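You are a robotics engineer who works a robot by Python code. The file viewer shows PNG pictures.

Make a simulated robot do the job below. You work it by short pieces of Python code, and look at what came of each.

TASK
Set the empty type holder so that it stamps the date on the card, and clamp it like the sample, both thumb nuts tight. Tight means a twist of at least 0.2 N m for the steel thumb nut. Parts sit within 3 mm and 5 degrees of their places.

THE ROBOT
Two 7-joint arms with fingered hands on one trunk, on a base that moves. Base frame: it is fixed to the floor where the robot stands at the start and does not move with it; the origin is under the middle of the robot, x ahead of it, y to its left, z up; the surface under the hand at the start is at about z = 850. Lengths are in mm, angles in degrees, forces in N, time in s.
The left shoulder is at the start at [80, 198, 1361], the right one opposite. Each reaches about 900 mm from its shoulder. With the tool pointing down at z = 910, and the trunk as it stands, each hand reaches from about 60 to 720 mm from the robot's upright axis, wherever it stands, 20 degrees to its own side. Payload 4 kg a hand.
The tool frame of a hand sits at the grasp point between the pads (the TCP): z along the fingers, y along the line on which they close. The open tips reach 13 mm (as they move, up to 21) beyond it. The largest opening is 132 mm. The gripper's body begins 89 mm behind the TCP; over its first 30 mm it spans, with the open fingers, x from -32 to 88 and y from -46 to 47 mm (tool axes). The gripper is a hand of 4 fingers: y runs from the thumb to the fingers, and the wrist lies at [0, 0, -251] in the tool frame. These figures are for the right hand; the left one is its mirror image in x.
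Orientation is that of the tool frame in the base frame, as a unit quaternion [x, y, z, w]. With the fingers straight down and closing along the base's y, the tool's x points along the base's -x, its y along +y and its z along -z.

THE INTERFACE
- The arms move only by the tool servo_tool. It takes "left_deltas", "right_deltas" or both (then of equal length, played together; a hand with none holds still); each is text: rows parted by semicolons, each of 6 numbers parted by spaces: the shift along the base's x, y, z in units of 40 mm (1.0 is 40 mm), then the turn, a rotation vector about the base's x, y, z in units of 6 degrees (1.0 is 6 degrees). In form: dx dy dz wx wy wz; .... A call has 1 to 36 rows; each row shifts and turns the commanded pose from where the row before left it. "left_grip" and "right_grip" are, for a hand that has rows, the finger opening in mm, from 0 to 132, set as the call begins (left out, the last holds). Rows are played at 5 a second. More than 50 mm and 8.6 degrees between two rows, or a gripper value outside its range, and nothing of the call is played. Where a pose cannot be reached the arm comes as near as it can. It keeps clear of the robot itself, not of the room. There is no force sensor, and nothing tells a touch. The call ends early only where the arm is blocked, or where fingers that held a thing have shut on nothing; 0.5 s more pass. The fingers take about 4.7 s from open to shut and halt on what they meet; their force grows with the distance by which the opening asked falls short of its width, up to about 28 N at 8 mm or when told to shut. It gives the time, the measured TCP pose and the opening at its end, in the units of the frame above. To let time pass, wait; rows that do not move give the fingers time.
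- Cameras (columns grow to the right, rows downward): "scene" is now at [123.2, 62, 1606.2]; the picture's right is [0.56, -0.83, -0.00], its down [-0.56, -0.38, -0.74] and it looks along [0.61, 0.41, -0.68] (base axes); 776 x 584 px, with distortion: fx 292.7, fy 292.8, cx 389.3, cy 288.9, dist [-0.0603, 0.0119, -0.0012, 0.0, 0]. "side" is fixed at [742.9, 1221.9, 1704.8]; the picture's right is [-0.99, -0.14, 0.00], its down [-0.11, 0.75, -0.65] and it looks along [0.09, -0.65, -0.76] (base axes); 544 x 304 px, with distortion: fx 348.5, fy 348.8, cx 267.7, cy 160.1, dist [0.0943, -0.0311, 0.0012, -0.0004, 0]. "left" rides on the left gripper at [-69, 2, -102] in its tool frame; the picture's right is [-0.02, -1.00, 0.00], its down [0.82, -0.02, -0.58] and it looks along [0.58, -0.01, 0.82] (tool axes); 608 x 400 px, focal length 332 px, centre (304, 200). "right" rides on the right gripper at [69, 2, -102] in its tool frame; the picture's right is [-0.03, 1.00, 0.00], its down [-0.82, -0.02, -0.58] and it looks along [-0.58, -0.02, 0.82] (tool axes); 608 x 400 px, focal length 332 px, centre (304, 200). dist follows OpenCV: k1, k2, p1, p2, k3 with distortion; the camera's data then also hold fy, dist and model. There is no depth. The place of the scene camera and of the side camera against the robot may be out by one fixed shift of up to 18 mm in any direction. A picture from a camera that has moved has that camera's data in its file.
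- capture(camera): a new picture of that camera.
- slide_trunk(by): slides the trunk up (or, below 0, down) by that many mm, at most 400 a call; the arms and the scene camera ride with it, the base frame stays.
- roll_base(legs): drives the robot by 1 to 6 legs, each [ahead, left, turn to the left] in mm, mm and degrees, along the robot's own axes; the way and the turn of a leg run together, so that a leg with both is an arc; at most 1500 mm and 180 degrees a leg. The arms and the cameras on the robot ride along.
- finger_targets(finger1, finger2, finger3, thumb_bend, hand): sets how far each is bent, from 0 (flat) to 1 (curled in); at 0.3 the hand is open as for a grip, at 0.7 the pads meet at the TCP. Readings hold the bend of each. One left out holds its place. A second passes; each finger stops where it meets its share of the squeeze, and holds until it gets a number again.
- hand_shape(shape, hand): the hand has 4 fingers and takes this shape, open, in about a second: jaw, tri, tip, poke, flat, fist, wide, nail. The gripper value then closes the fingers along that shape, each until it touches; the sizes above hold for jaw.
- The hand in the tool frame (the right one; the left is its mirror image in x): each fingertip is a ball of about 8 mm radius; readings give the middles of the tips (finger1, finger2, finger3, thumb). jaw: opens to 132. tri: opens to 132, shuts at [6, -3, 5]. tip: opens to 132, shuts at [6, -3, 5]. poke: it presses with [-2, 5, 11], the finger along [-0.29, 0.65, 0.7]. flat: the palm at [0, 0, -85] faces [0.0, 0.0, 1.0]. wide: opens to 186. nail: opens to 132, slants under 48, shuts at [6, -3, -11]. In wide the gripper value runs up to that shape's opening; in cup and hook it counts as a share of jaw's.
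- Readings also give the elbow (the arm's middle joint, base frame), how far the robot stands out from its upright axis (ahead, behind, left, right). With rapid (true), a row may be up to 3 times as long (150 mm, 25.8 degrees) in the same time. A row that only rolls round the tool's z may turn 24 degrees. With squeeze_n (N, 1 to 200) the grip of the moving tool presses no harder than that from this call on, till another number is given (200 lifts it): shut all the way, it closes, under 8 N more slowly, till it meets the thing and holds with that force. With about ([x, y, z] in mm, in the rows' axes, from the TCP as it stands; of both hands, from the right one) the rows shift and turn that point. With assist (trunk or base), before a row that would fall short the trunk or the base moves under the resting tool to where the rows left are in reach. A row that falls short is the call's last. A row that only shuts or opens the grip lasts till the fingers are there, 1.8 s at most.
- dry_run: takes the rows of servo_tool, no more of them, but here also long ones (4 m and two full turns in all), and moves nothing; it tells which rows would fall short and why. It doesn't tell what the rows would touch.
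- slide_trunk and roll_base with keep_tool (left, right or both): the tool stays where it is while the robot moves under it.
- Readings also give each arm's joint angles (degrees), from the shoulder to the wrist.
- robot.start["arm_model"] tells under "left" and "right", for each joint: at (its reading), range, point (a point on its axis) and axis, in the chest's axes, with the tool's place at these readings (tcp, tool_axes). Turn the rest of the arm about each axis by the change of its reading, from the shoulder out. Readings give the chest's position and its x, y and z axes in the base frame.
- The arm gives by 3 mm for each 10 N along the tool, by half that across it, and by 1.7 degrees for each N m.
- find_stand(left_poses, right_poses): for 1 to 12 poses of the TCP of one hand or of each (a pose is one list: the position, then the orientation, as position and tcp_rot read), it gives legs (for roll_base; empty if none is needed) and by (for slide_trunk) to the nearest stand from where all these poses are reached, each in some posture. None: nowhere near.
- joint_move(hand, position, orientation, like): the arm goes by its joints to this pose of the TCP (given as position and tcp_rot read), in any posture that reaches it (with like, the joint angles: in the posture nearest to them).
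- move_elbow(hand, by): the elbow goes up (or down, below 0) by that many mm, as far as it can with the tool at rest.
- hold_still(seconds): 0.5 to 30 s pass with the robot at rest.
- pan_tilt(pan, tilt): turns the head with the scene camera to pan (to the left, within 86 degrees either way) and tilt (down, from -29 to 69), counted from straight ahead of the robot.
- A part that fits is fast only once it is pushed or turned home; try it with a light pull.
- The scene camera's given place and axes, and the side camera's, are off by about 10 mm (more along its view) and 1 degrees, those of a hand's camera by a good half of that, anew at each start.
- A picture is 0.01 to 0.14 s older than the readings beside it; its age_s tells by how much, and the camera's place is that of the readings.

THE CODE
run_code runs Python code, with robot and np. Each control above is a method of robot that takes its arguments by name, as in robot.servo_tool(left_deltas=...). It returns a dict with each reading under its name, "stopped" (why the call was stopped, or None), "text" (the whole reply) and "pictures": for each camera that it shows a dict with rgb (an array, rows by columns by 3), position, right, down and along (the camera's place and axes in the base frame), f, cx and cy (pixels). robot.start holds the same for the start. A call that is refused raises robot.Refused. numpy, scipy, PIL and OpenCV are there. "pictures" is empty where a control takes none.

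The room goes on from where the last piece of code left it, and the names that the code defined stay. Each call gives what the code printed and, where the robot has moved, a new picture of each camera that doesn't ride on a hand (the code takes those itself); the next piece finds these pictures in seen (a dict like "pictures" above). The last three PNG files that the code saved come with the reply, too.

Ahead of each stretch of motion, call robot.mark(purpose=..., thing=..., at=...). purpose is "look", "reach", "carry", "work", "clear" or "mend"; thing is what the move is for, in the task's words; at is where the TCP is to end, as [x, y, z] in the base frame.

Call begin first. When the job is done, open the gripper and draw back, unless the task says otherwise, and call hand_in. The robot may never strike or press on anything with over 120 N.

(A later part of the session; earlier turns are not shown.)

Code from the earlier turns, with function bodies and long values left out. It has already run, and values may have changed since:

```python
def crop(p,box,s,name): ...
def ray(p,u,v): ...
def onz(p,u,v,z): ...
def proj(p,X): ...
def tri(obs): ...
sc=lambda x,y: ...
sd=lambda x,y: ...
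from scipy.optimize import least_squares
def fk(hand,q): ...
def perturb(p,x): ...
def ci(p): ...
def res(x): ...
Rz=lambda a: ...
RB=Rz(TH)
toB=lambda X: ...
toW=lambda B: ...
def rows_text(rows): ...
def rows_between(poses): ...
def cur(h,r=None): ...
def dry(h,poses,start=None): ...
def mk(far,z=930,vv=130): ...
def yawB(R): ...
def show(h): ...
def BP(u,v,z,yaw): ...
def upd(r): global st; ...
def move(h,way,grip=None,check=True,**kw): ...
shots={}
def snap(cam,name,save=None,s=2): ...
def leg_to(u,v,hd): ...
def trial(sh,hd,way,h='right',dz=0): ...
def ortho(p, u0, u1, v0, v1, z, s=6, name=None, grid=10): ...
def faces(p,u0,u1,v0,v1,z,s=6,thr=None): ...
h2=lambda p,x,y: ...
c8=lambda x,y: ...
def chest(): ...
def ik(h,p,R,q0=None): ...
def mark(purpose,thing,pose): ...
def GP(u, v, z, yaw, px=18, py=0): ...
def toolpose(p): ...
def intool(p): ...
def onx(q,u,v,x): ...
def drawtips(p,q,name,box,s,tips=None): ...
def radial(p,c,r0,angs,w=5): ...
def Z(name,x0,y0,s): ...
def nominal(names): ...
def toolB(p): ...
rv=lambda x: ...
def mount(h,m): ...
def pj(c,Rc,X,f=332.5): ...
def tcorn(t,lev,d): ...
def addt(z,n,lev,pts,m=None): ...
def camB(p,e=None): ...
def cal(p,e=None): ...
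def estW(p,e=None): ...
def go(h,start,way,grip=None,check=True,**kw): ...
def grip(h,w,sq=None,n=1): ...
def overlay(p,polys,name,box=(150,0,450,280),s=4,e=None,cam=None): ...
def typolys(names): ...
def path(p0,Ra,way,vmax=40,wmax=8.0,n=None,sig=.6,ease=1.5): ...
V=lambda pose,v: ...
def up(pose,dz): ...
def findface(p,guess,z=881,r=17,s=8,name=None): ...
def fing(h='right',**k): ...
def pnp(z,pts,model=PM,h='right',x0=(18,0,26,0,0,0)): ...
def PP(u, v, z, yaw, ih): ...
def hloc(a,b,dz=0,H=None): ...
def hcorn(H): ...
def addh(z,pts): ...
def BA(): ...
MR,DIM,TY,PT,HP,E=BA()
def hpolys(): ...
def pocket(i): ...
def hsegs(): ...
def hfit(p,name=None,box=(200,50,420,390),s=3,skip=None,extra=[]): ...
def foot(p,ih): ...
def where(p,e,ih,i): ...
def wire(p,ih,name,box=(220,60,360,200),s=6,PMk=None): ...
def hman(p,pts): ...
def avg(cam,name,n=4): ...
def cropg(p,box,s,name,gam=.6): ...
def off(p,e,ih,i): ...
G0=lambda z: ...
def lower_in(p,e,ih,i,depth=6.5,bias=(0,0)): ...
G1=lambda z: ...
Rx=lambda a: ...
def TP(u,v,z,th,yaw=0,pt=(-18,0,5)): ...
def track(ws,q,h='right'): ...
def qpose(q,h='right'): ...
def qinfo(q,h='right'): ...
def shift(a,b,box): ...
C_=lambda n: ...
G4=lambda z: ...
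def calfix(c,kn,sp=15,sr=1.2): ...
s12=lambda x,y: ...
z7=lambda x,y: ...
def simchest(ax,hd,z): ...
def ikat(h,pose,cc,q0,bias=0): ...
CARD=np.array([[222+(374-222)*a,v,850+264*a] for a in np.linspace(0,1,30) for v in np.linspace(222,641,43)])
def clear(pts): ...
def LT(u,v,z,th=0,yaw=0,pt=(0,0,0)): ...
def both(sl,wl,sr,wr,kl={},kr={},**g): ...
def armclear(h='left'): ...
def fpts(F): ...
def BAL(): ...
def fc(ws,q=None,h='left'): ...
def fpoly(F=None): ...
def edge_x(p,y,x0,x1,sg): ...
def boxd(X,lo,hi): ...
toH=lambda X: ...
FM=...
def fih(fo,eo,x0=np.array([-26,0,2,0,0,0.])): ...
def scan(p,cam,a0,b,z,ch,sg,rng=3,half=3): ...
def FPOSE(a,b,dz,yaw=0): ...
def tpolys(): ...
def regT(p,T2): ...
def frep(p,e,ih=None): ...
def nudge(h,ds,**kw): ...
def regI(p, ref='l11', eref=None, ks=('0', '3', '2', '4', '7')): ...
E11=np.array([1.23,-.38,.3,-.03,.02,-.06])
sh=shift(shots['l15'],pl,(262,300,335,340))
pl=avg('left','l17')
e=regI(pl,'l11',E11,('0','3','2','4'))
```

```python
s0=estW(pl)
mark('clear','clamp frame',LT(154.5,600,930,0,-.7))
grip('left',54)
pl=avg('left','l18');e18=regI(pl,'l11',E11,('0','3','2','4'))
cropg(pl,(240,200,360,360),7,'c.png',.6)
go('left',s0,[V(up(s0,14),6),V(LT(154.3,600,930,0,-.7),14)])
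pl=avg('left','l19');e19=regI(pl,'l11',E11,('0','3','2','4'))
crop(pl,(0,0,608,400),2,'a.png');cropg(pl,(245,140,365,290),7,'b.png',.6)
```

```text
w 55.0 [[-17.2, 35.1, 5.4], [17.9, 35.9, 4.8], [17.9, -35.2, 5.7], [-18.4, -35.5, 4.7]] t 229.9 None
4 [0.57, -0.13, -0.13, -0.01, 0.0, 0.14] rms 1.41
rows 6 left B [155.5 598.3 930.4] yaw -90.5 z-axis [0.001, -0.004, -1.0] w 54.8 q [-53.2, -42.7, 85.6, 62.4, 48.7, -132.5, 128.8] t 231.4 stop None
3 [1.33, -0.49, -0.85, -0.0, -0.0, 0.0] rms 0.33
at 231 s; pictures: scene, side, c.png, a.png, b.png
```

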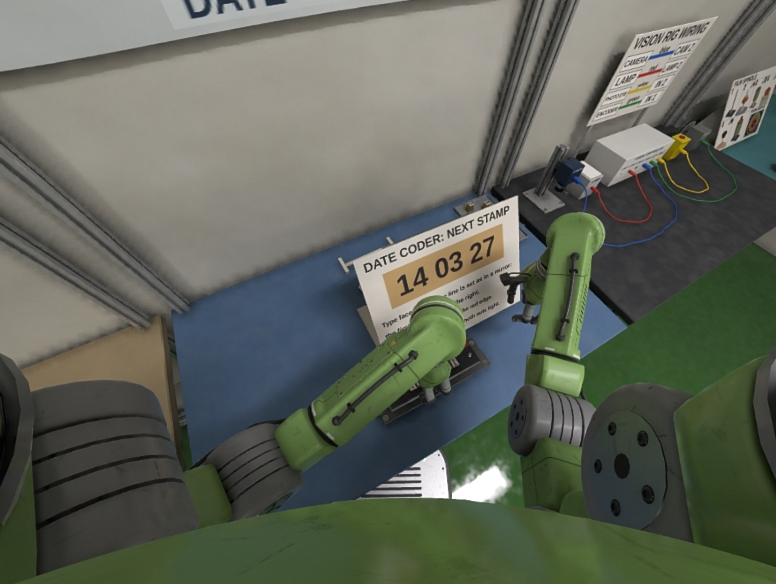

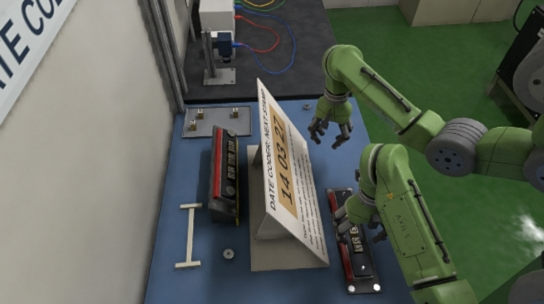

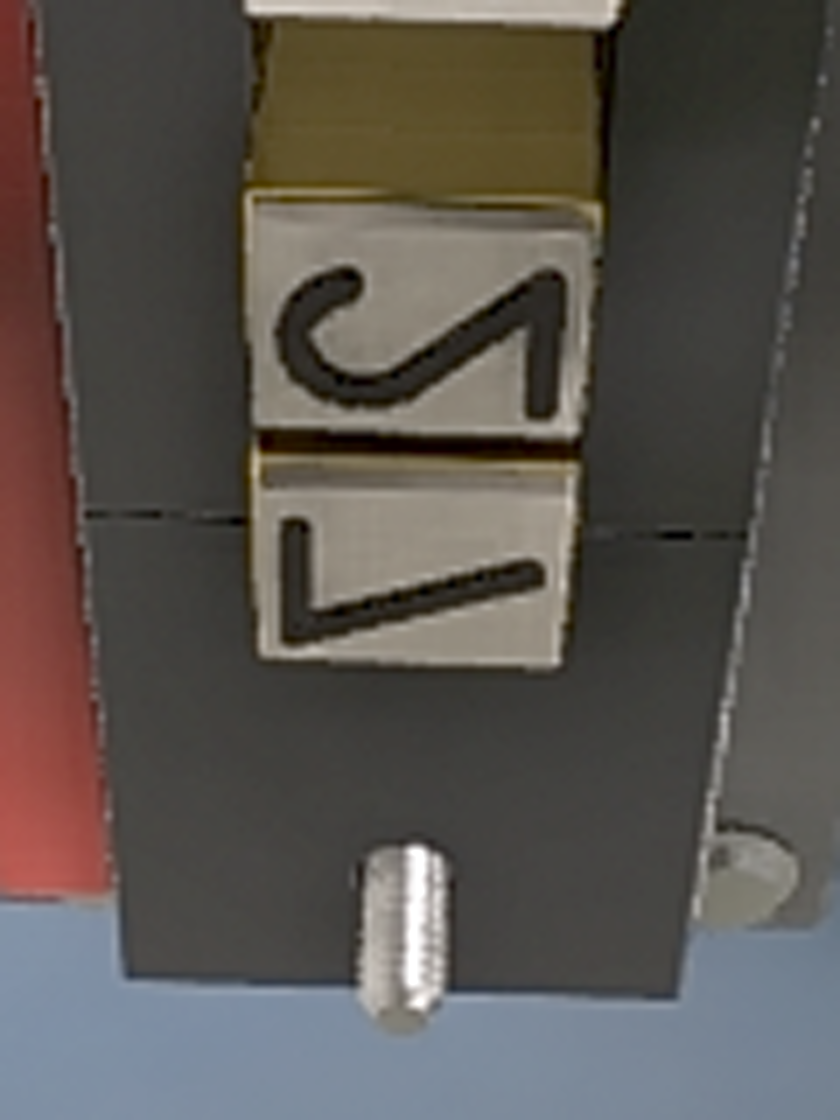

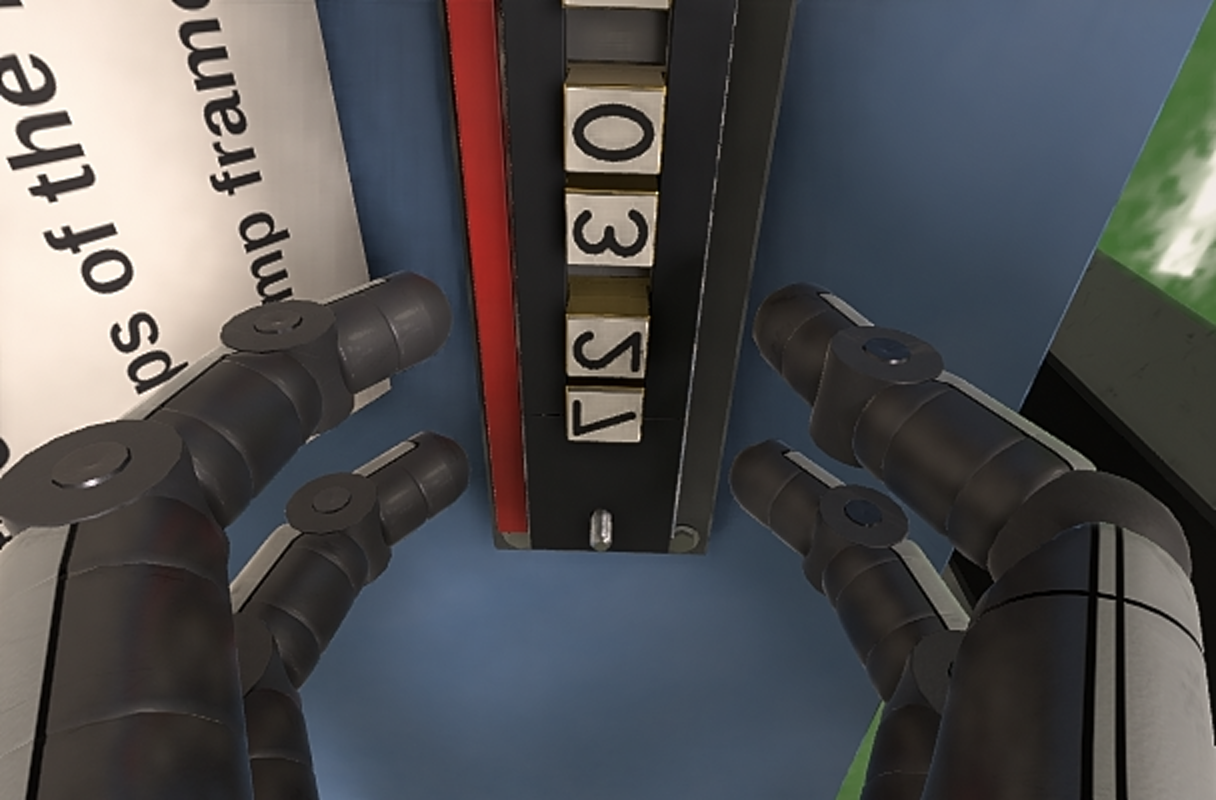

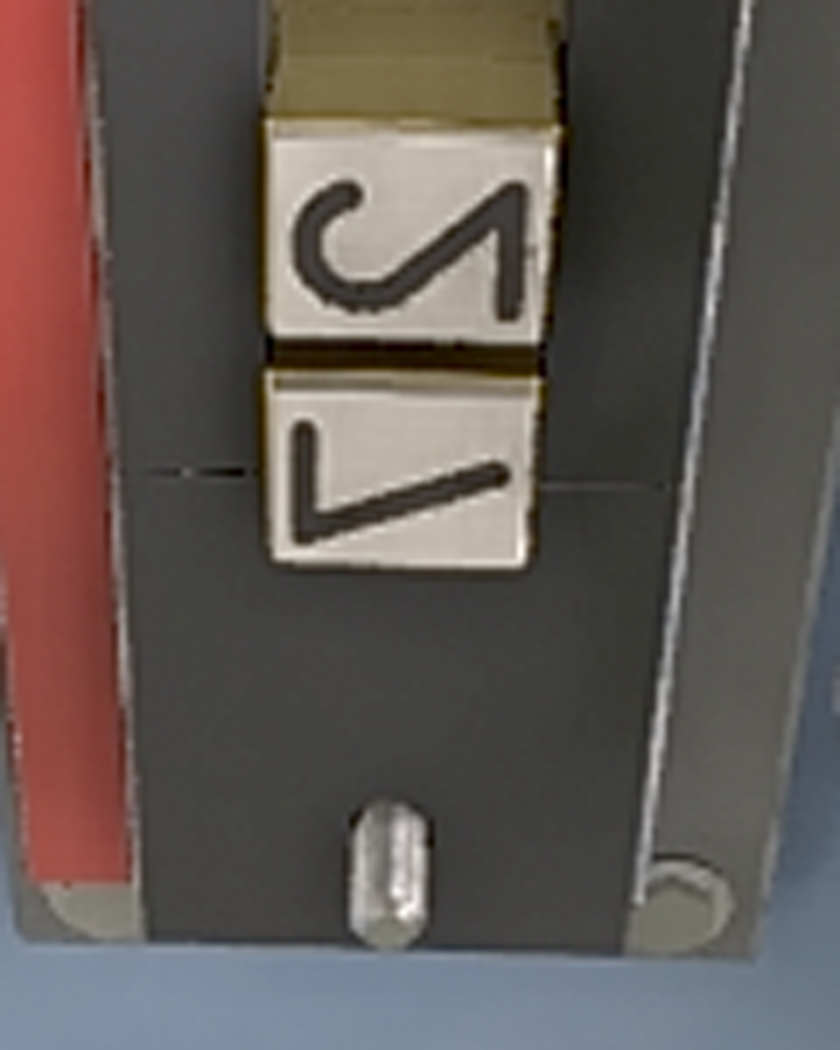

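```python
z8=Z('l18',240,200,7);z9=Z('l19',245,140,7);c8=cal(shots['l18'],e18);c9=cal(shots['l19'],e19)
fo=dict(eb=z8(123,978),ef=z8(679,998),sb=z8(84,513),sf=z8(748,538))
for k,v in fo.items():
    o,d=ray(c8,*v[1:]);o=toH(toB(o));d=Rz(HP[3]).T@RB.T@d;print(k,o+d*(FM[k][1]+.3-o[1])/d[1])
for nm,c_,v in(('tip8',c8,z8(402,1018)),('base8',c8,z8(404,843)),('tip9',c9,z9(388,932)),('base9',c9,z9(391,799))):
    o,d=ray(c_,*v[1:]);o=toH(toB(o));d=Rz(HP[3]).T@RB.T@d;print(nm,o+d*((104.3 if 'tip' in nm else 101.3)-o[1])/d[1])
print(toH(toB(tri([(c8,*z8(402,1018)[1:]),(c9,*z9(388,932)[1:])])[0])))
cam=camB(shots['l18'],e18)
for zz in(883.5,884.5):
  for b in(-30,0,30,80): print(zz,b,scan(shots['l18'],cam,22,b,zz,(1,0,0),1),scan(shots['l18'],cam,-22,b,zz,(1,1,1),-1))
crop(shots['l18'],(282,312,314,354),24,'a.png')
cropg(shots['l9'],(445,150,535,230),12,'b.png',.6)
cropg(shots['l5'],(490,0,608,110),9,'c.png',.6)
```

```text
eb [ 21.7 119.    7.5]
ef [-21.9 119.    7.4]
sb [21.6 66.1  7.7]
sf [-21.7  66.1   7.8]
tip8 [ -0.3 104.3  18.9]
base8 [  0.1 101.3   6.8]
tip9 [ -0.3 104.3  19. ]
base9 [ -0.2 101.3   6.6]
[ -0.3 104.7  18.7]
883.5 -30 (23.1, 7.77) (-21.5, 0.96)
883.5 0 (23.0, 6.16) (-21.6, 1.2)
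883.5 30 (22.0, 4.15) (-22.0, 7.74)
883.5 80 (21.8, 3.62) (-22.0, 20.19)
884.5 -30 (22.9, 7.9) (-21.3, 0.94)
884.5 0 (22.8, 6.14) (-21.4, 1.35)
884.5 30 (21.8, 4.44) (-21.8, 7.85)
884.5 80 (21.6, 3.55) (-21.8, 18.97)
at 231 s; pictures: a.png, b.png, c.png
```

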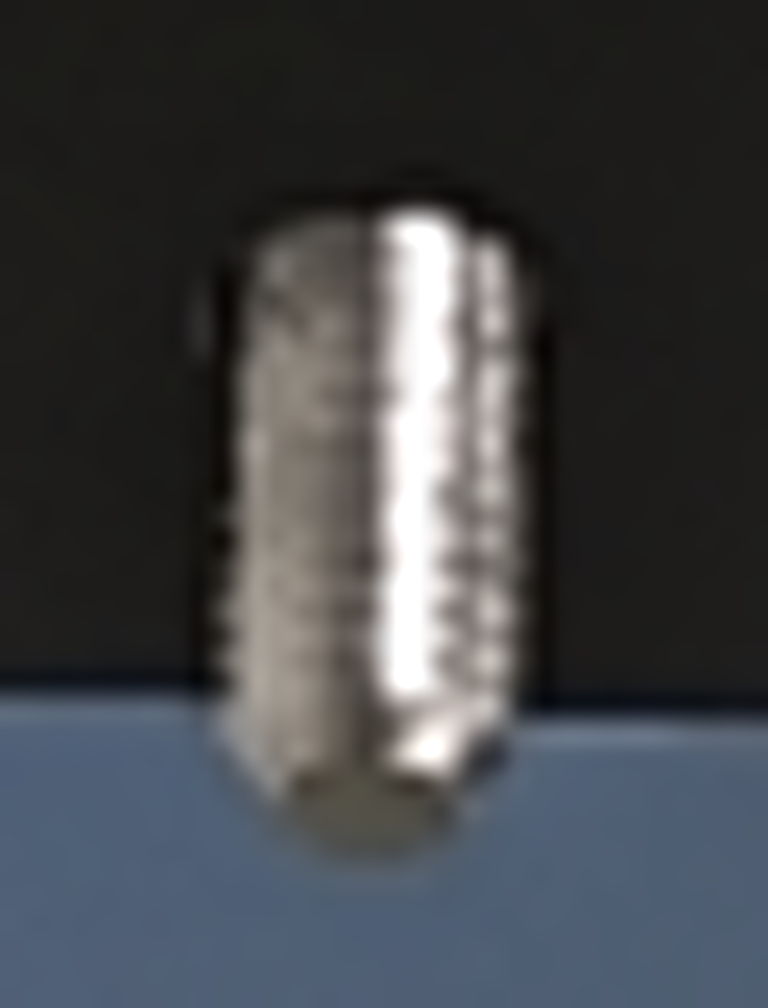

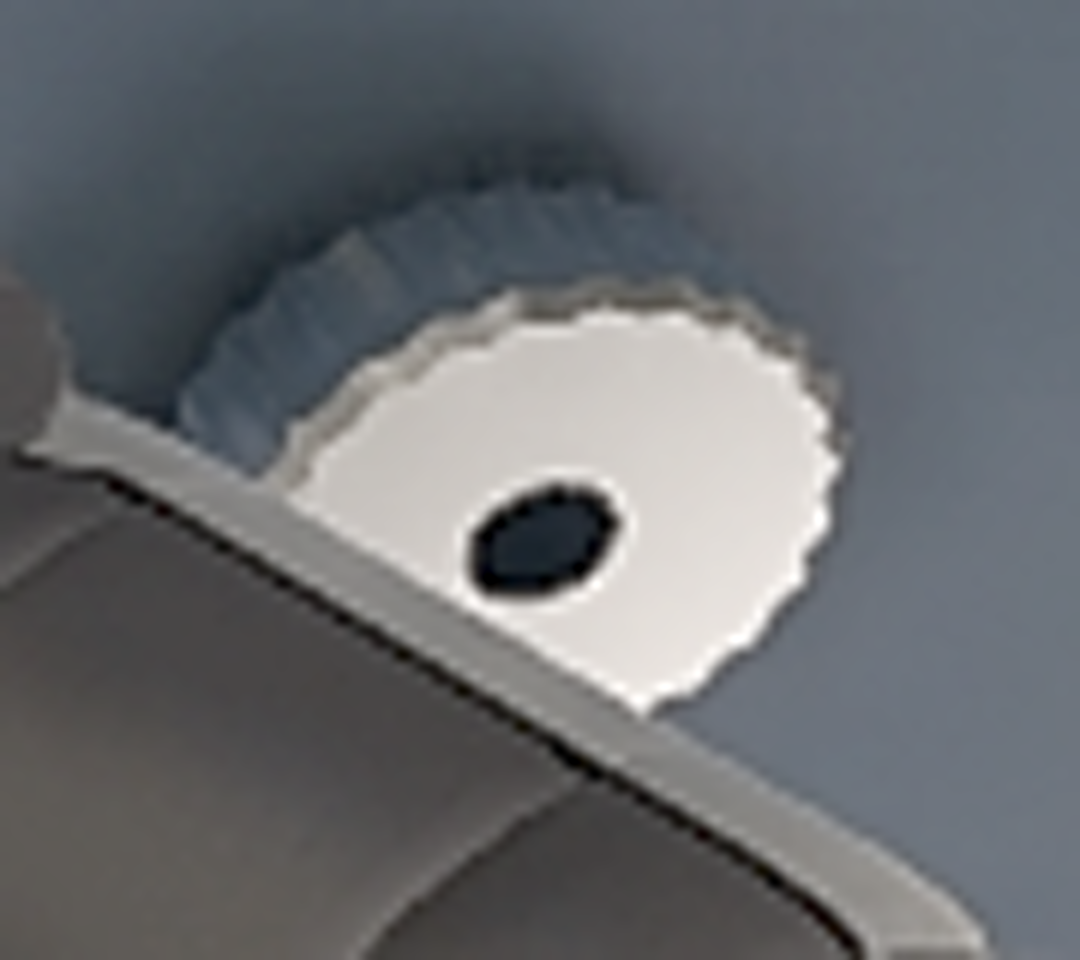

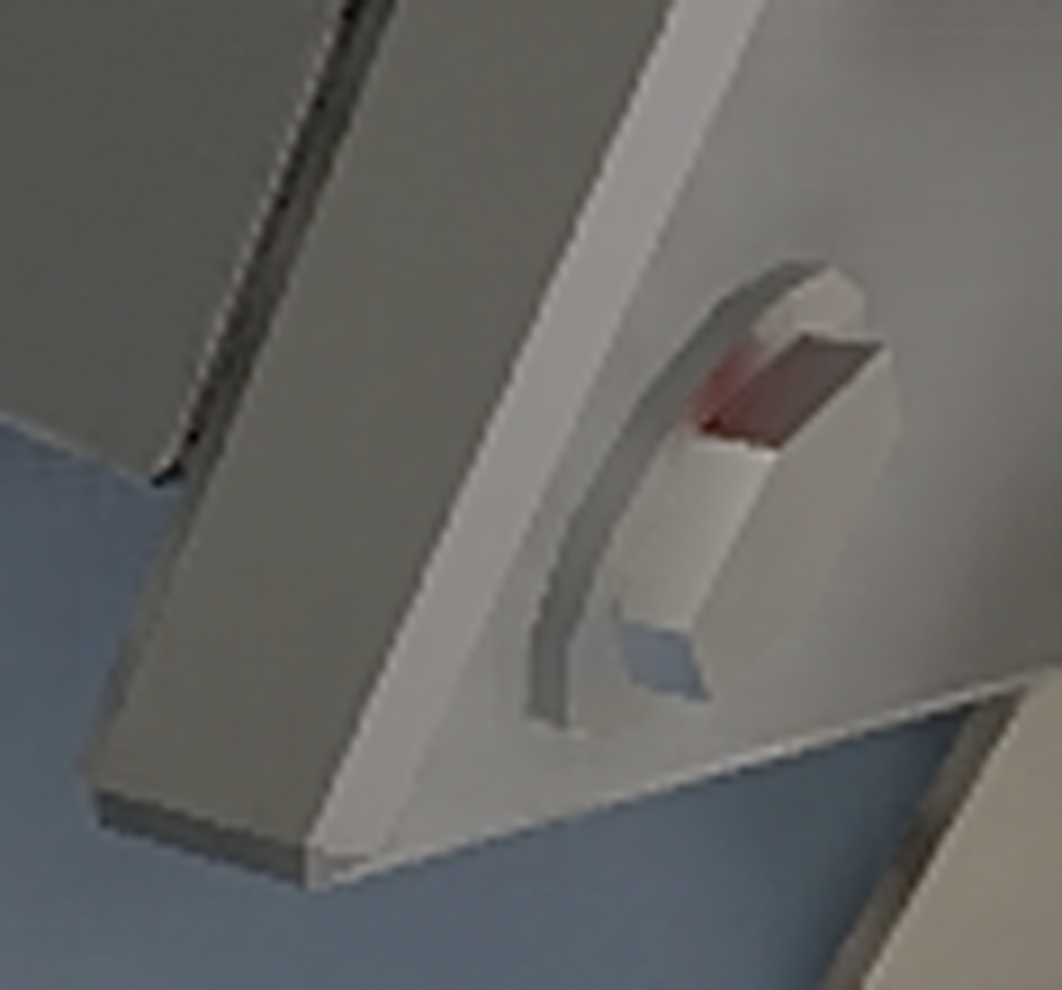

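```python
c=cal(shots['l9']);z=Z('l9',445,150,12)
def circ(P):
    P=np.array(P)[:,:2];s=least_squares(lambda x:np.linalg.norm(P-x[:2],axis=1)-x[2],[*P.mean(0),10]);return np.round(s.x,2).tolist()
print('hole',toB(onz(c,*z(545,540)[1:],857.6)))
top=[(305,470),(370,405),(440,355),(530,322),(640,310),(740,335),(800,380),(838,460),(826,530),(800,590),(750,645),(690,692)]
print('top',circ([toB(onz(c,*z(*x)[1:],857.6)) for x in top]))
ch=[(275,465),(345,382),(440,320),(520,290),(620,280),(700,288),(790,330),(835,390),(848,440)]
print('chamfer',circ([toB(onz(c,*z(*x)[1:],856.9)) for x in ch]))
bt=[(178,410),(215,350),(265,295),(350,232),(450,192),(530,182),(600,190),(680,220),(735,265)]
for zz in (849.5,850.2): print('bottom',zz,circ([toB(onz(c,*z(*x)[1:],zz)) for x in bt]),[round(float(np.linalg.norm((onz(c,*z(*x)[1:],zz)-onz(c,*z(545,540)[1:],857.6))[:2])),1) for x in bt])
print([round(float(np.linalg.norm((onz(c,*z(*x)[1:],856.9)-onz(c,*z(545,540)[1:],857.6))[:2])),1) for x in ch])
print('hole r',circ([toB(onz(c,*z(*x)[1:],857.6)) for x in [(468,560),(490,512),(560,482),(610,495),(622,525),(590,578),(520,601),(480,590)]]))
# fingertips when shut on a type: the idle pair
for k,p in shots.items():
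    if k[0]=='r' and p['st'].get('right_gripper_width',99)<20: print(k,p['st']['right_gripper_width'],p['st']['right_shape'],p['st']['right_fingertips'],p['st']['right_bend'])
```

```text
hole [468.7 594.6 857.6]
top [468.8, 594.95, 12.17]
chamfer [468.98, 594.34, 12.76]
bottom 849.5 [469.41, 594.0, 12.77] [13.5, 13.5, 13.6, 13.7, 13.7, 13.5, 13.1, 12.9, 12.8]
bottom 850.2 [469.87, 593.57, 12.71] [14.0, 14.0, 14.1, 14.3, 14.2, 13.9, 13.5, 13.0, 12.8]
[12.9, 13.2, 13.2, 13.2, 12.9, 12.8, 12.7, 12.7, 12.7]
hole r [468.71, 594.67, 3.22]
r11 15.8 fingers [[18.5, 20.7, 7.8], [-17.8, 24.0, 5.3], [-17.0, -24.1, 5.3], [18.8, -9.1, 6.1]] [0.61, 0.61, 0.61, 0.7]
r12 15.5 fingers [[17.6, 24.7, 9.1], [-17.8, 24.0, 5.3], [-17.0, -24.1, 5.3], [17.7, -4.8, 4.0]] [0.59, 0.61, 0.61, 0.71]
r13 15.5 fingers [[17.6, 24.7, 9.1], [-17.8, 24.0, 5.3], [-17.0, -24.1, 5.3], [17.7, -4.8, 4.0]] [0.59, 0.61, 0.61, 0.71]
r14 15.5 fingers [[17.6, 24.7, 9.1], [-17.8, 24.0, 5.3], [-17.0, -24.1, 5.3], [17.7, -4.8, 4.0]] [0.59, 0.61, 0.61, 0.71]
r15 15.5 fingers [[17.6, 24.7, 9.1], [-17.8, 24.0, 5.3], [-17.0, -24.1, 5.3], [17.7, -4.8, 4.0]] [0.59, 0.61, 0.61, 0.71]
r16 15.5 fingers [[17.6, 24.7, 9.1], [-17.8, 24.0, 5.3], [-17.0, -24.1, 5.3], [17.7, -4.8, 4.0]] [0.59, 0.61, 0.61, 0.72]
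r19 15.7 tip [[17.9, 15.1, 4.9], [-18.2, 6.1, 1.5], [-18.4, -6.1, 0.2], [19.7, -15.2, 3.9]] [0.66, 0.72, 0.72, 0.65]
r20 15.2 tip [[17.9, 15.1, 4.9], [-18.2, 6.1, 1.5], [-18.4, -6.1, 0.2], [18.5, -14.8, 4.5]] [0.66, 0.72, 0.72, 0.65]
r21 15.1 tip [[17.9, 15.1, 4.9], [-18.2, 6.1, 1.5], [-18.4, -6.1, 0.2], [18.5, -14.8, 4.5]] [0.66, 0.72, 0.72, 0.65]
r24 14.0 tip [[17.3, 15.5, 4.6], [-18.5, 6.4, 1.6], [-18.2, -5.9, 1.8], [18.8, -14.8, 4.9]] [0.66, 0.72, 0.72, 0.65]
r25 12.6 tip [[18.1, 16.2, 5.2], [-17.9, 9.2, 3.6], [-18.2, -9.5, 3.7], [18.8, -14.8, 4.9]] [0.65, 0.7, 0.7, 0.66]
r26 12.6 tip [[18.1, 16.2, 5.2], [-17.9, 9.2, 3.6], [-18.2, -9.5, 3.7], [18.8, -14.8, 4.9]] [0.65, 0.7, 0.7, 0.66]
r27 12.5 tip [[18.5, 15.8, 6.1], [-17.9, 9.2, 3.6], [-18.2, -9.5, 3.7], [18.9, -15.7, 5.0]] [0.65, 0.7, 0.7, 0.66]
r28 12.5 tip [[18.1, 15.9, 5.0], [-18.0, 9.8, 5.1], [-17.4, -9.9, 4.6], [18.9, -15.7, 5.0]] [0.65, 0.69, 0.69, 0.65]
r32 8.7 tip [[18.0, 15.4, 5.4], [-18.2, 4.4, 3.8], [-17.6, -6.8, 4.5], [18.9, -13.3, 5.5]] [0.65, 0.72, 0.71, 0.66]
r33 8.6 tip [[18.0, 15.4, 5.4], [-18.2, 4.4, 3.8], [-17.6, -6.8, 4.5], [18.9, -13.3, 5.5]] [0.65, 0.72, 0.71, 0.66]
r34 8.6 tip [[18.0, 15.4, 5.4], [-18.2, 4.4, 3.8], [-17.6, -6.8, 4.5], [18.9, -13.3, 5.5]] [0.65, 0.72, 0.71, 0.66]
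r38 7.8 tip [[17.8, 14.8, 4.8], [-17.4, 5.8, 3.6], [-18.5, -5.2, 4.5], [18.9, -11.4, 4.7]] [0.66, 0.71, 0.72, 0.67]
r39 7.7 tip [[17.8, 14.8, 4.8], [-17.4, 5.8, 3.6], [-18.5, -5.2, 4.5], [18.9, -11.4, 4.7]] [0.66, 0.71, 0.71, 0.67]
r40 7.7 tip [[17.8, 14.8, 4.8], [-17.4, 5.8, 3.6], [-18.5, -5.2, 4.5], [18.9, -11.4, 4.7]] [0.66, 0.71, 0.71, 0.67]
r58 8.8 tip [[17.4, 15.7, 5.1], [-18.0, 4.5, 4.9], [-18.3, -5.6, 3.7], [18.3, -13.9, 4.9]] [0.65, 0.71, 0.71, 0.66]
r59 8.5 tip [[17.4, 15.7, 5.1], [-18.0, 4.5, 4.9], [-18.3, -5.6, 3.7], [18.3, -13.9, 4.9]] [0.65, 0.71, 0.71, 0.66]
r60 8.5 tip [[18.2, 14.8, 5.7], [-18.0, 4.5, 4.9], [-18.3, -5.6, 3.7], [18.3, -13.9, 4.9]] [0.66, 0.71, 0.71, 0.66]
at 231 s; pictures: none, as the robot has not moved
```

```python
N1=np.array([192.6,51.2]);N2=np.array([469.6,594.4]);SR=hloc(0,-104.2)[:2];SL=hloc(0,104.1)[:2];print(SR,SL)
print(dry('right',[BP(*N1,900,-10),BP(*N1,862,-10),BP(*N1,900,-10),BP(165,300,930,50),BP(*SR,925,95),BP(*SR,905,95),BP(*SR,903,0),BP(*SR,901,-100),BP(*SR,899,-200)])['text'])
fc([BP(*N1,900,-10),BP(*N1,862,-10),BP(165,300,930,50),BP(*SR,925,95),BP(*SR,905,95),BP(*SR,903,0),BP(*SR,901,-100),BP(*SR,899,-200)],h='right')
print(dry('left',[LT(200,690,945,0,-10),LT(300,760,950,-5,-20),LT(420,760,950,-15,-10),LT(470,680,935,-24,0,pt=(18,0,5)),LT(*N2,890,-24,0,pt=(18,0,5)),LT(*N2,857.5,-24,0,pt=(18,0,5))])['text'])
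fc([LT(200,690,945,0,-10),LT(300,760,950,-5,-20),LT(420,760,950,-15,-10),LT(470,680,935,-24,0,pt=(18,0,5)),LT(*N2,890,-24,0,pt=(18,0,5))]+[LT(*N2,857.5,t,0,pt=(18,0,5)) for t in(-24,-20,-16,-12,-8,0)])
```

```text
[153.  459.6] [155.6 667.9]
every row is in reach
right fingertips at the last pose, as now bent (base frame): [[632.0, 615.0, 895.0], [596.0, 619.0, 895.0], [602.0, 667.0, 895.0], [638.0, 662.0, 895.0]]
[192.6  51.2 900. ] [  34.7   47.    18.4   20.9   32.7 -104.4 -109.4] res 0.0 card 233 [-179.4 -105.1  105.7] elbow [  51.6  318.5 1206.6]
[192.6  51.2 862. ] [  34.7   55.8    8.2   11.9   26.6  -90.5 -115.4] res 0.0 card 222 [-163.1 -116.1   96.8] elbow [  58.6  305.1 1222.6]
[165. 300. 930.] [  20.4  -24.1   67.7   67.    56.3 -143.3 -131.5] res 0.0 card 215 [-188.    -1.9  103.7] elbow [ -34.8  521.5 1107.9]
[153.  459.6 925. ] [  -1.4  -55.5   78.9   83.2   50.8 -135.8 -160.2] res 0.0 card 223 [-194.7   -1.9  107.8] elbow [-118.7  592.7 1123.2]
[153.  459.6 905. ] [  -1.4  -56.2   78.8   80.1   46.3 -129.1 -164.7] res 0.0 card 213 [-184.2   -1.9  106. ] elbow [-121.2  594.  1123.5]
[153.  459.6 903. ] [  -1.4  -56.5   79.2   79.5   45.7 -128.2  -70.3] res 0.0 card 212 [-184.2   -1.9  104. ] elbow [-121.5  594.1 1124.4]
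[153.  459.6 901. ] [  -1.4  -56.5   79.1   79.2   45.4 -127.6   29.4] res 0.0 card 211 [-184.2   -1.9  102. ] elbow [-121.7  594.2 1124.2]
[153.  459.6 899. ] [  -1.4  -56.4   79.    79.    45.  -127.1  129. ] res 0.0 card 210 [-184.2   -1.9  100. ] elbow [-121.8  594.3 1123.9]
every row is in reach
left fingertips at the last pose, as now bent (base frame): [[937.0, 818.0, 871.0], [930.0, 850.0, 857.0], [862.0, 835.0, 856.0], [869.0, 803.0, 871.0]]
[200. 690. 945.] [ -39.2  -60.6   84.8   83.5   52.3 -137.6  109. ] res 0.0 card 198 [-168.7   48.9   91.5] elbow [  80.8  967.  1138.1]
[300. 760. 950.] [  -7.3  -61.1   84.8   84.6   56.5 -136.4   67.8] res 0.0 card 177 [-66.5 139.5  86.4] elbow [  60.5  952.4 1138.4]
[420. 760. 950.] [  10.5  -31.5   73.2   69.8   69.9 -140.1   66.6] res 0.0 card 205 [ 29.  191.7  67.1] elbow [ 147.3  911.1 1114.3]
[470.  665.6 946.9] [   4.4  -15.1   62.3   62.1   64.7 -122.5   71. ] res 0.0 card 161 [ 45.3 148.5  43.1] elbow [ 194.2  885.3 1109.2]
[469.6 580.  901.9] [  -5.8   -4.    52.4   52.9   53.7 -106.3   68.7] res 0.0 card 87 [47.7 72.7  6.1] elbow [ 213.7  850.4 1106.9]
[469.6 580.  869.4] [ -5.8  -3.3  49.6  49.9  50.9 -99.8  63.9] res 0.0 card 90 [ 51.5  70.3 -20.8] elbow [ 212.9  850.9 1101.4]
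[469.6 579.2 868.4] [  -7.6   -0.9   48.8   48.6   48.4 -102.5   67.3] res 0.0 card 77 [ 43.8  60.6 -16.7] elbow [ 218.3  841.8 1105.3]
[469.6 578.5 867.3] [  -9.4    1.9   47.5   47.3   46.1 -105.3   70.5] res 0.0 card 64 [ 40.7  48.  -13.1] elbow [ 223.8  832.1 1109.2]
[469.6 577.8 866.1] [ -11.1    4.9   45.8   45.6   44.  -108.    73.6] res 0.0 card 52 [ 33.7  38.5 -10.9] elbow [ 229.4  821.6 1113.5]
[469.6 577.3 865. ] [ -12.7    8.2   43.9   43.7   42.  -110.5   76.4] res 0.0 card 41 [27.  29.3 -9.4] elbow [ 235.   810.6 1118.3]
[469.6 576.4 862.5] [ -15.8   15.5   39.2   38.9   38.2 -114.9   81.4] res 0.0 card 20 [14.5 11.8 -7.4] elbow [ 246.3  786.7 1129.9]
at 231 s; pictures: scene, side
```

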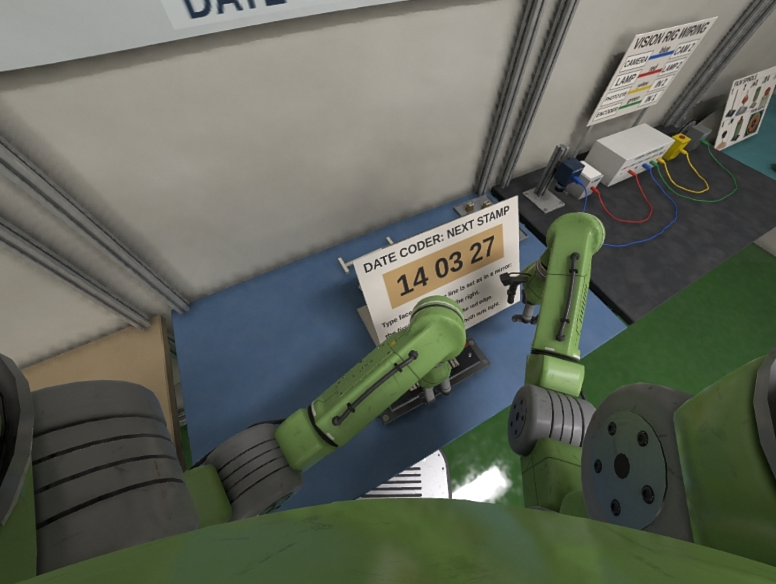

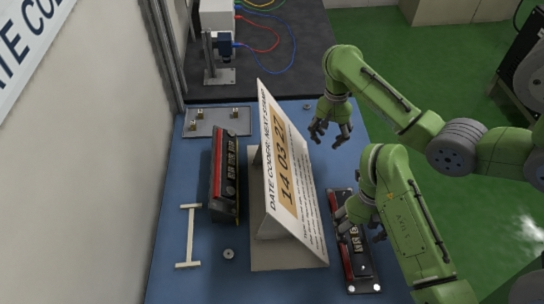

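```python
pr=snap('right','r63');sl=estW(pl);sr=estW(pr)
PT=(18,0,5)
wl=[LT(195,690,948,0,-10),LT(295,772,950,-5,-20),LT(410,772,948,-14,-10),V(LT(468,690,925,-22,0,pt=PT),24),V(LT(469.6,612,895,-22,0,pt=PT),16)]
wr=[BP(186,110,940,-42),V(BP(*N1,915,-20),14),V(BP(*N1,892,-20),7)]
HPt=np.array([[-98,0,-105],[-75,22,-105],[-75,-22,-105],[-98,0,-130],[18,62,-60],[-18,62,-60],[18,-62,-60],[-18,-62,-60],[-26,35,5],[-26,-35,5],[-18,0,13],[18,0,13],[-50,0,-251],[-35,-40,-251],[0,-55,-251]],float)
D=[]
for p,R in path(*sl,wl,vmax=34,wmax=7):
    X=toB(p+HPt@R.T);D.append([np.linalg.norm(X[:,None]-CARD,axis=2).min(),boxd(X,[446,211,850],[515,511,936]),boxd(X[4:12],[300,565,850],[410,585,1050]),boxd(X,[130,442,850],[187,688,898])])
D=np.array(D);print(D.min(0),D[-1],len(D))
for zz in (857.5,):
    p,R=LT(*N2,zz,-22,0,pt=PT);print(toB(p+HPt@R.T))
cropg(seen['side'],(195,180,345,285),7,'a.png',.8)
crop(shots['l4'],(0,0,608,400),2,'b.png');crop(shots['l3'],(0,0,608,400),2,'c.png')
```

```text
[42.6 60.2 18.  18.8] [ 69.3  60.2  18.  227.9] 23
[[ 469.6  528.1 1002.9]
 [ 491.6  549.4  994.3]
 [ 447.6  549.4  994.3]
 [ 469.6  537.4 1026.1]
 [ 531.6  618.7  917.8]
 [ 531.6  585.4  931.3]
 [ 407.6  618.7  917.8]
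 [ 407.6  585.4  931.3]
 [ 504.6  553.6  874. ]
 [ 434.6  553.6  874. ]
 [ 469.6  558.   863.6]
 [ 469.6  591.4  850.1]
 [ 469.6  627.3 1120.3]
 [ 429.6  641.2 1114.7]
 [ 414.6  673.6 1101.6]]
at 231 s; pictures: a.png, b.png, c.png
```

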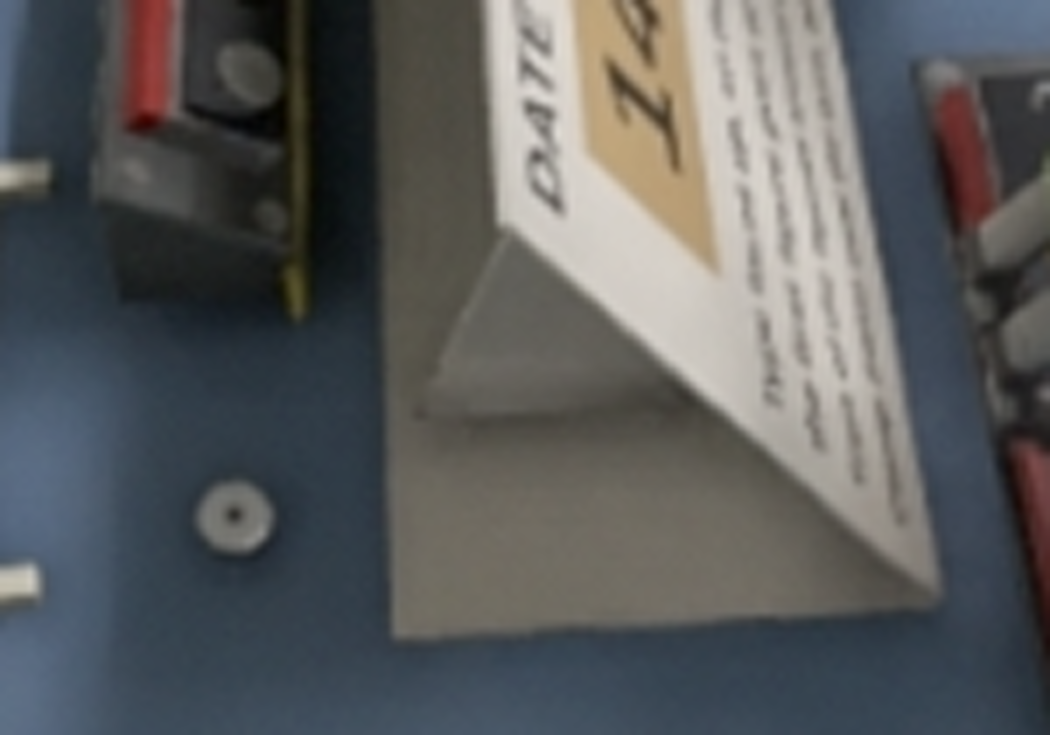

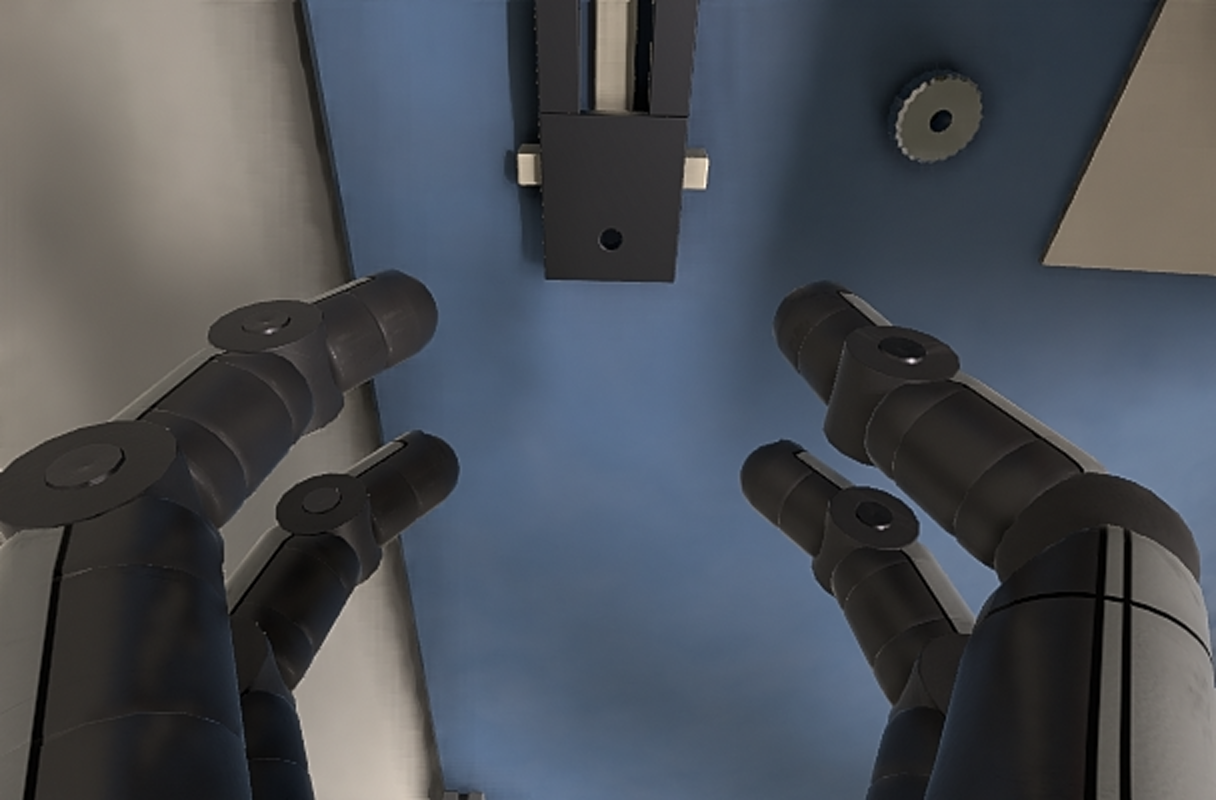

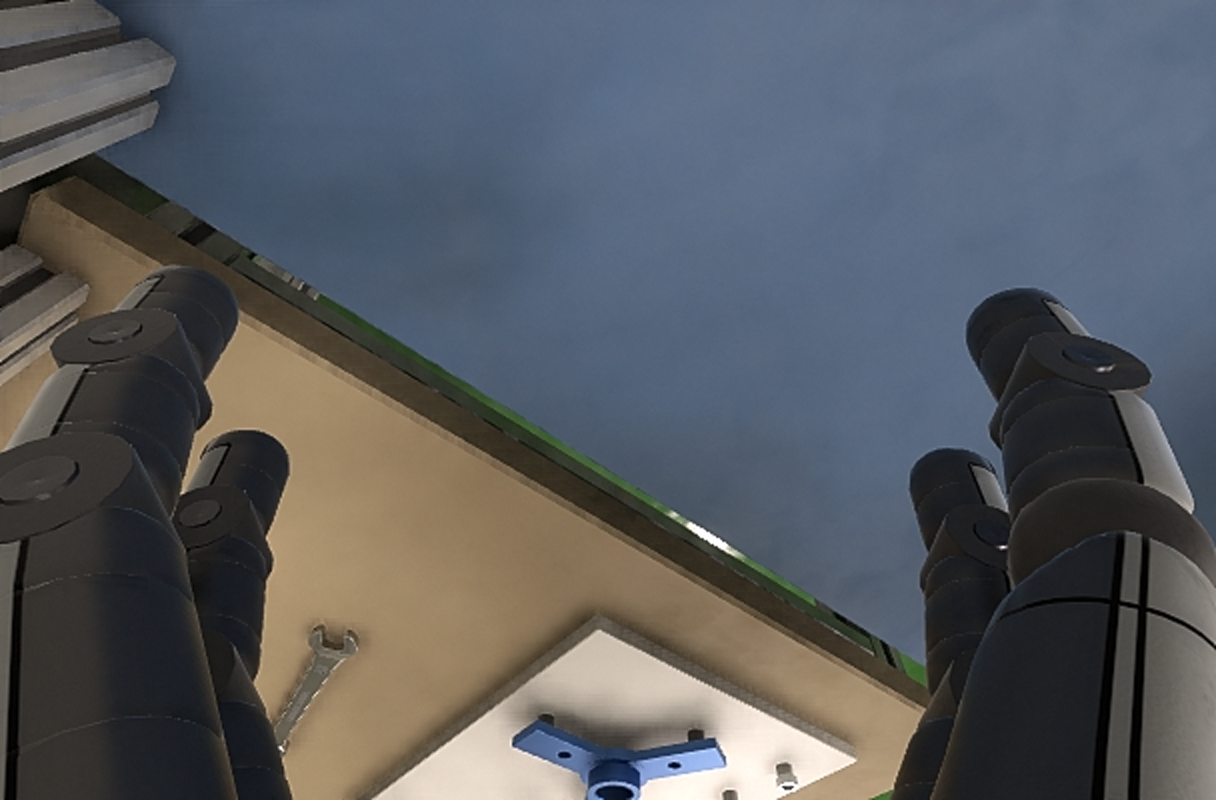

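```python
wl=[LT(195,690,948,0,-10),LT(295,772,950,-5,-20),LT(410,772,948,-14,-10),V(LT(467,695,925,-22,0,pt=PT),24),V(LT(469.6,640,905,-22,0,pt=PT),18)]
mark('reach','thumb nuts',BP(*N1,862.5,-20))
both(sl,wl,sr,wr,dict(vmax=34,wmax=7),dict(vmax=30,wmax=7),left_grip=38,right_grip=22)
armclear()
pr=avg('right','r64');pl=avg('left','l20')
def ring(c,z,r,n=24): return np.array([[c[0]+r*np.cos(t),c[1]+r*np.sin(t),z] for t in np.linspace(0,2*np.pi,n,endpoint=False)])
overlay(pr,[(ring(N1,857.6,12.2),(0,255,0)),(ring(N1,857.6,3.2),(0,255,0))],'a.png',(170,60,400,260),5)
crop(pl,(0,0,608,400),2,'b.png')
```

```text
rows 21
left B [383.9 771.8 948.6] yaw -102.7 z-axis [-0.053, -0.203, -0.978] w 37.4 q [8.3, -44.6, 82.1, 71.7, 65.0, -137.8, 63.0] t 234.4 stop stopped in row 13 (right hand): the arm was blocked; the commanded pose is now the measured one
right B [184.1 127.9 941.5] yaw -48.7 z-axis [-0.006, 0.006, -1.0] w 22.8 q [31.8, 20.0, 38.5, 47.8, 50.8, -135.8, -49.7] t 234.4 stop stopped in row 13 (right hand): the arm was blocked; the commanded pose is now the measured one
forearm axis to card 200 [ 20.1 181.8  80.9] chest z 1358
at 234 s; pictures: scene, side, a.png, b.png
```

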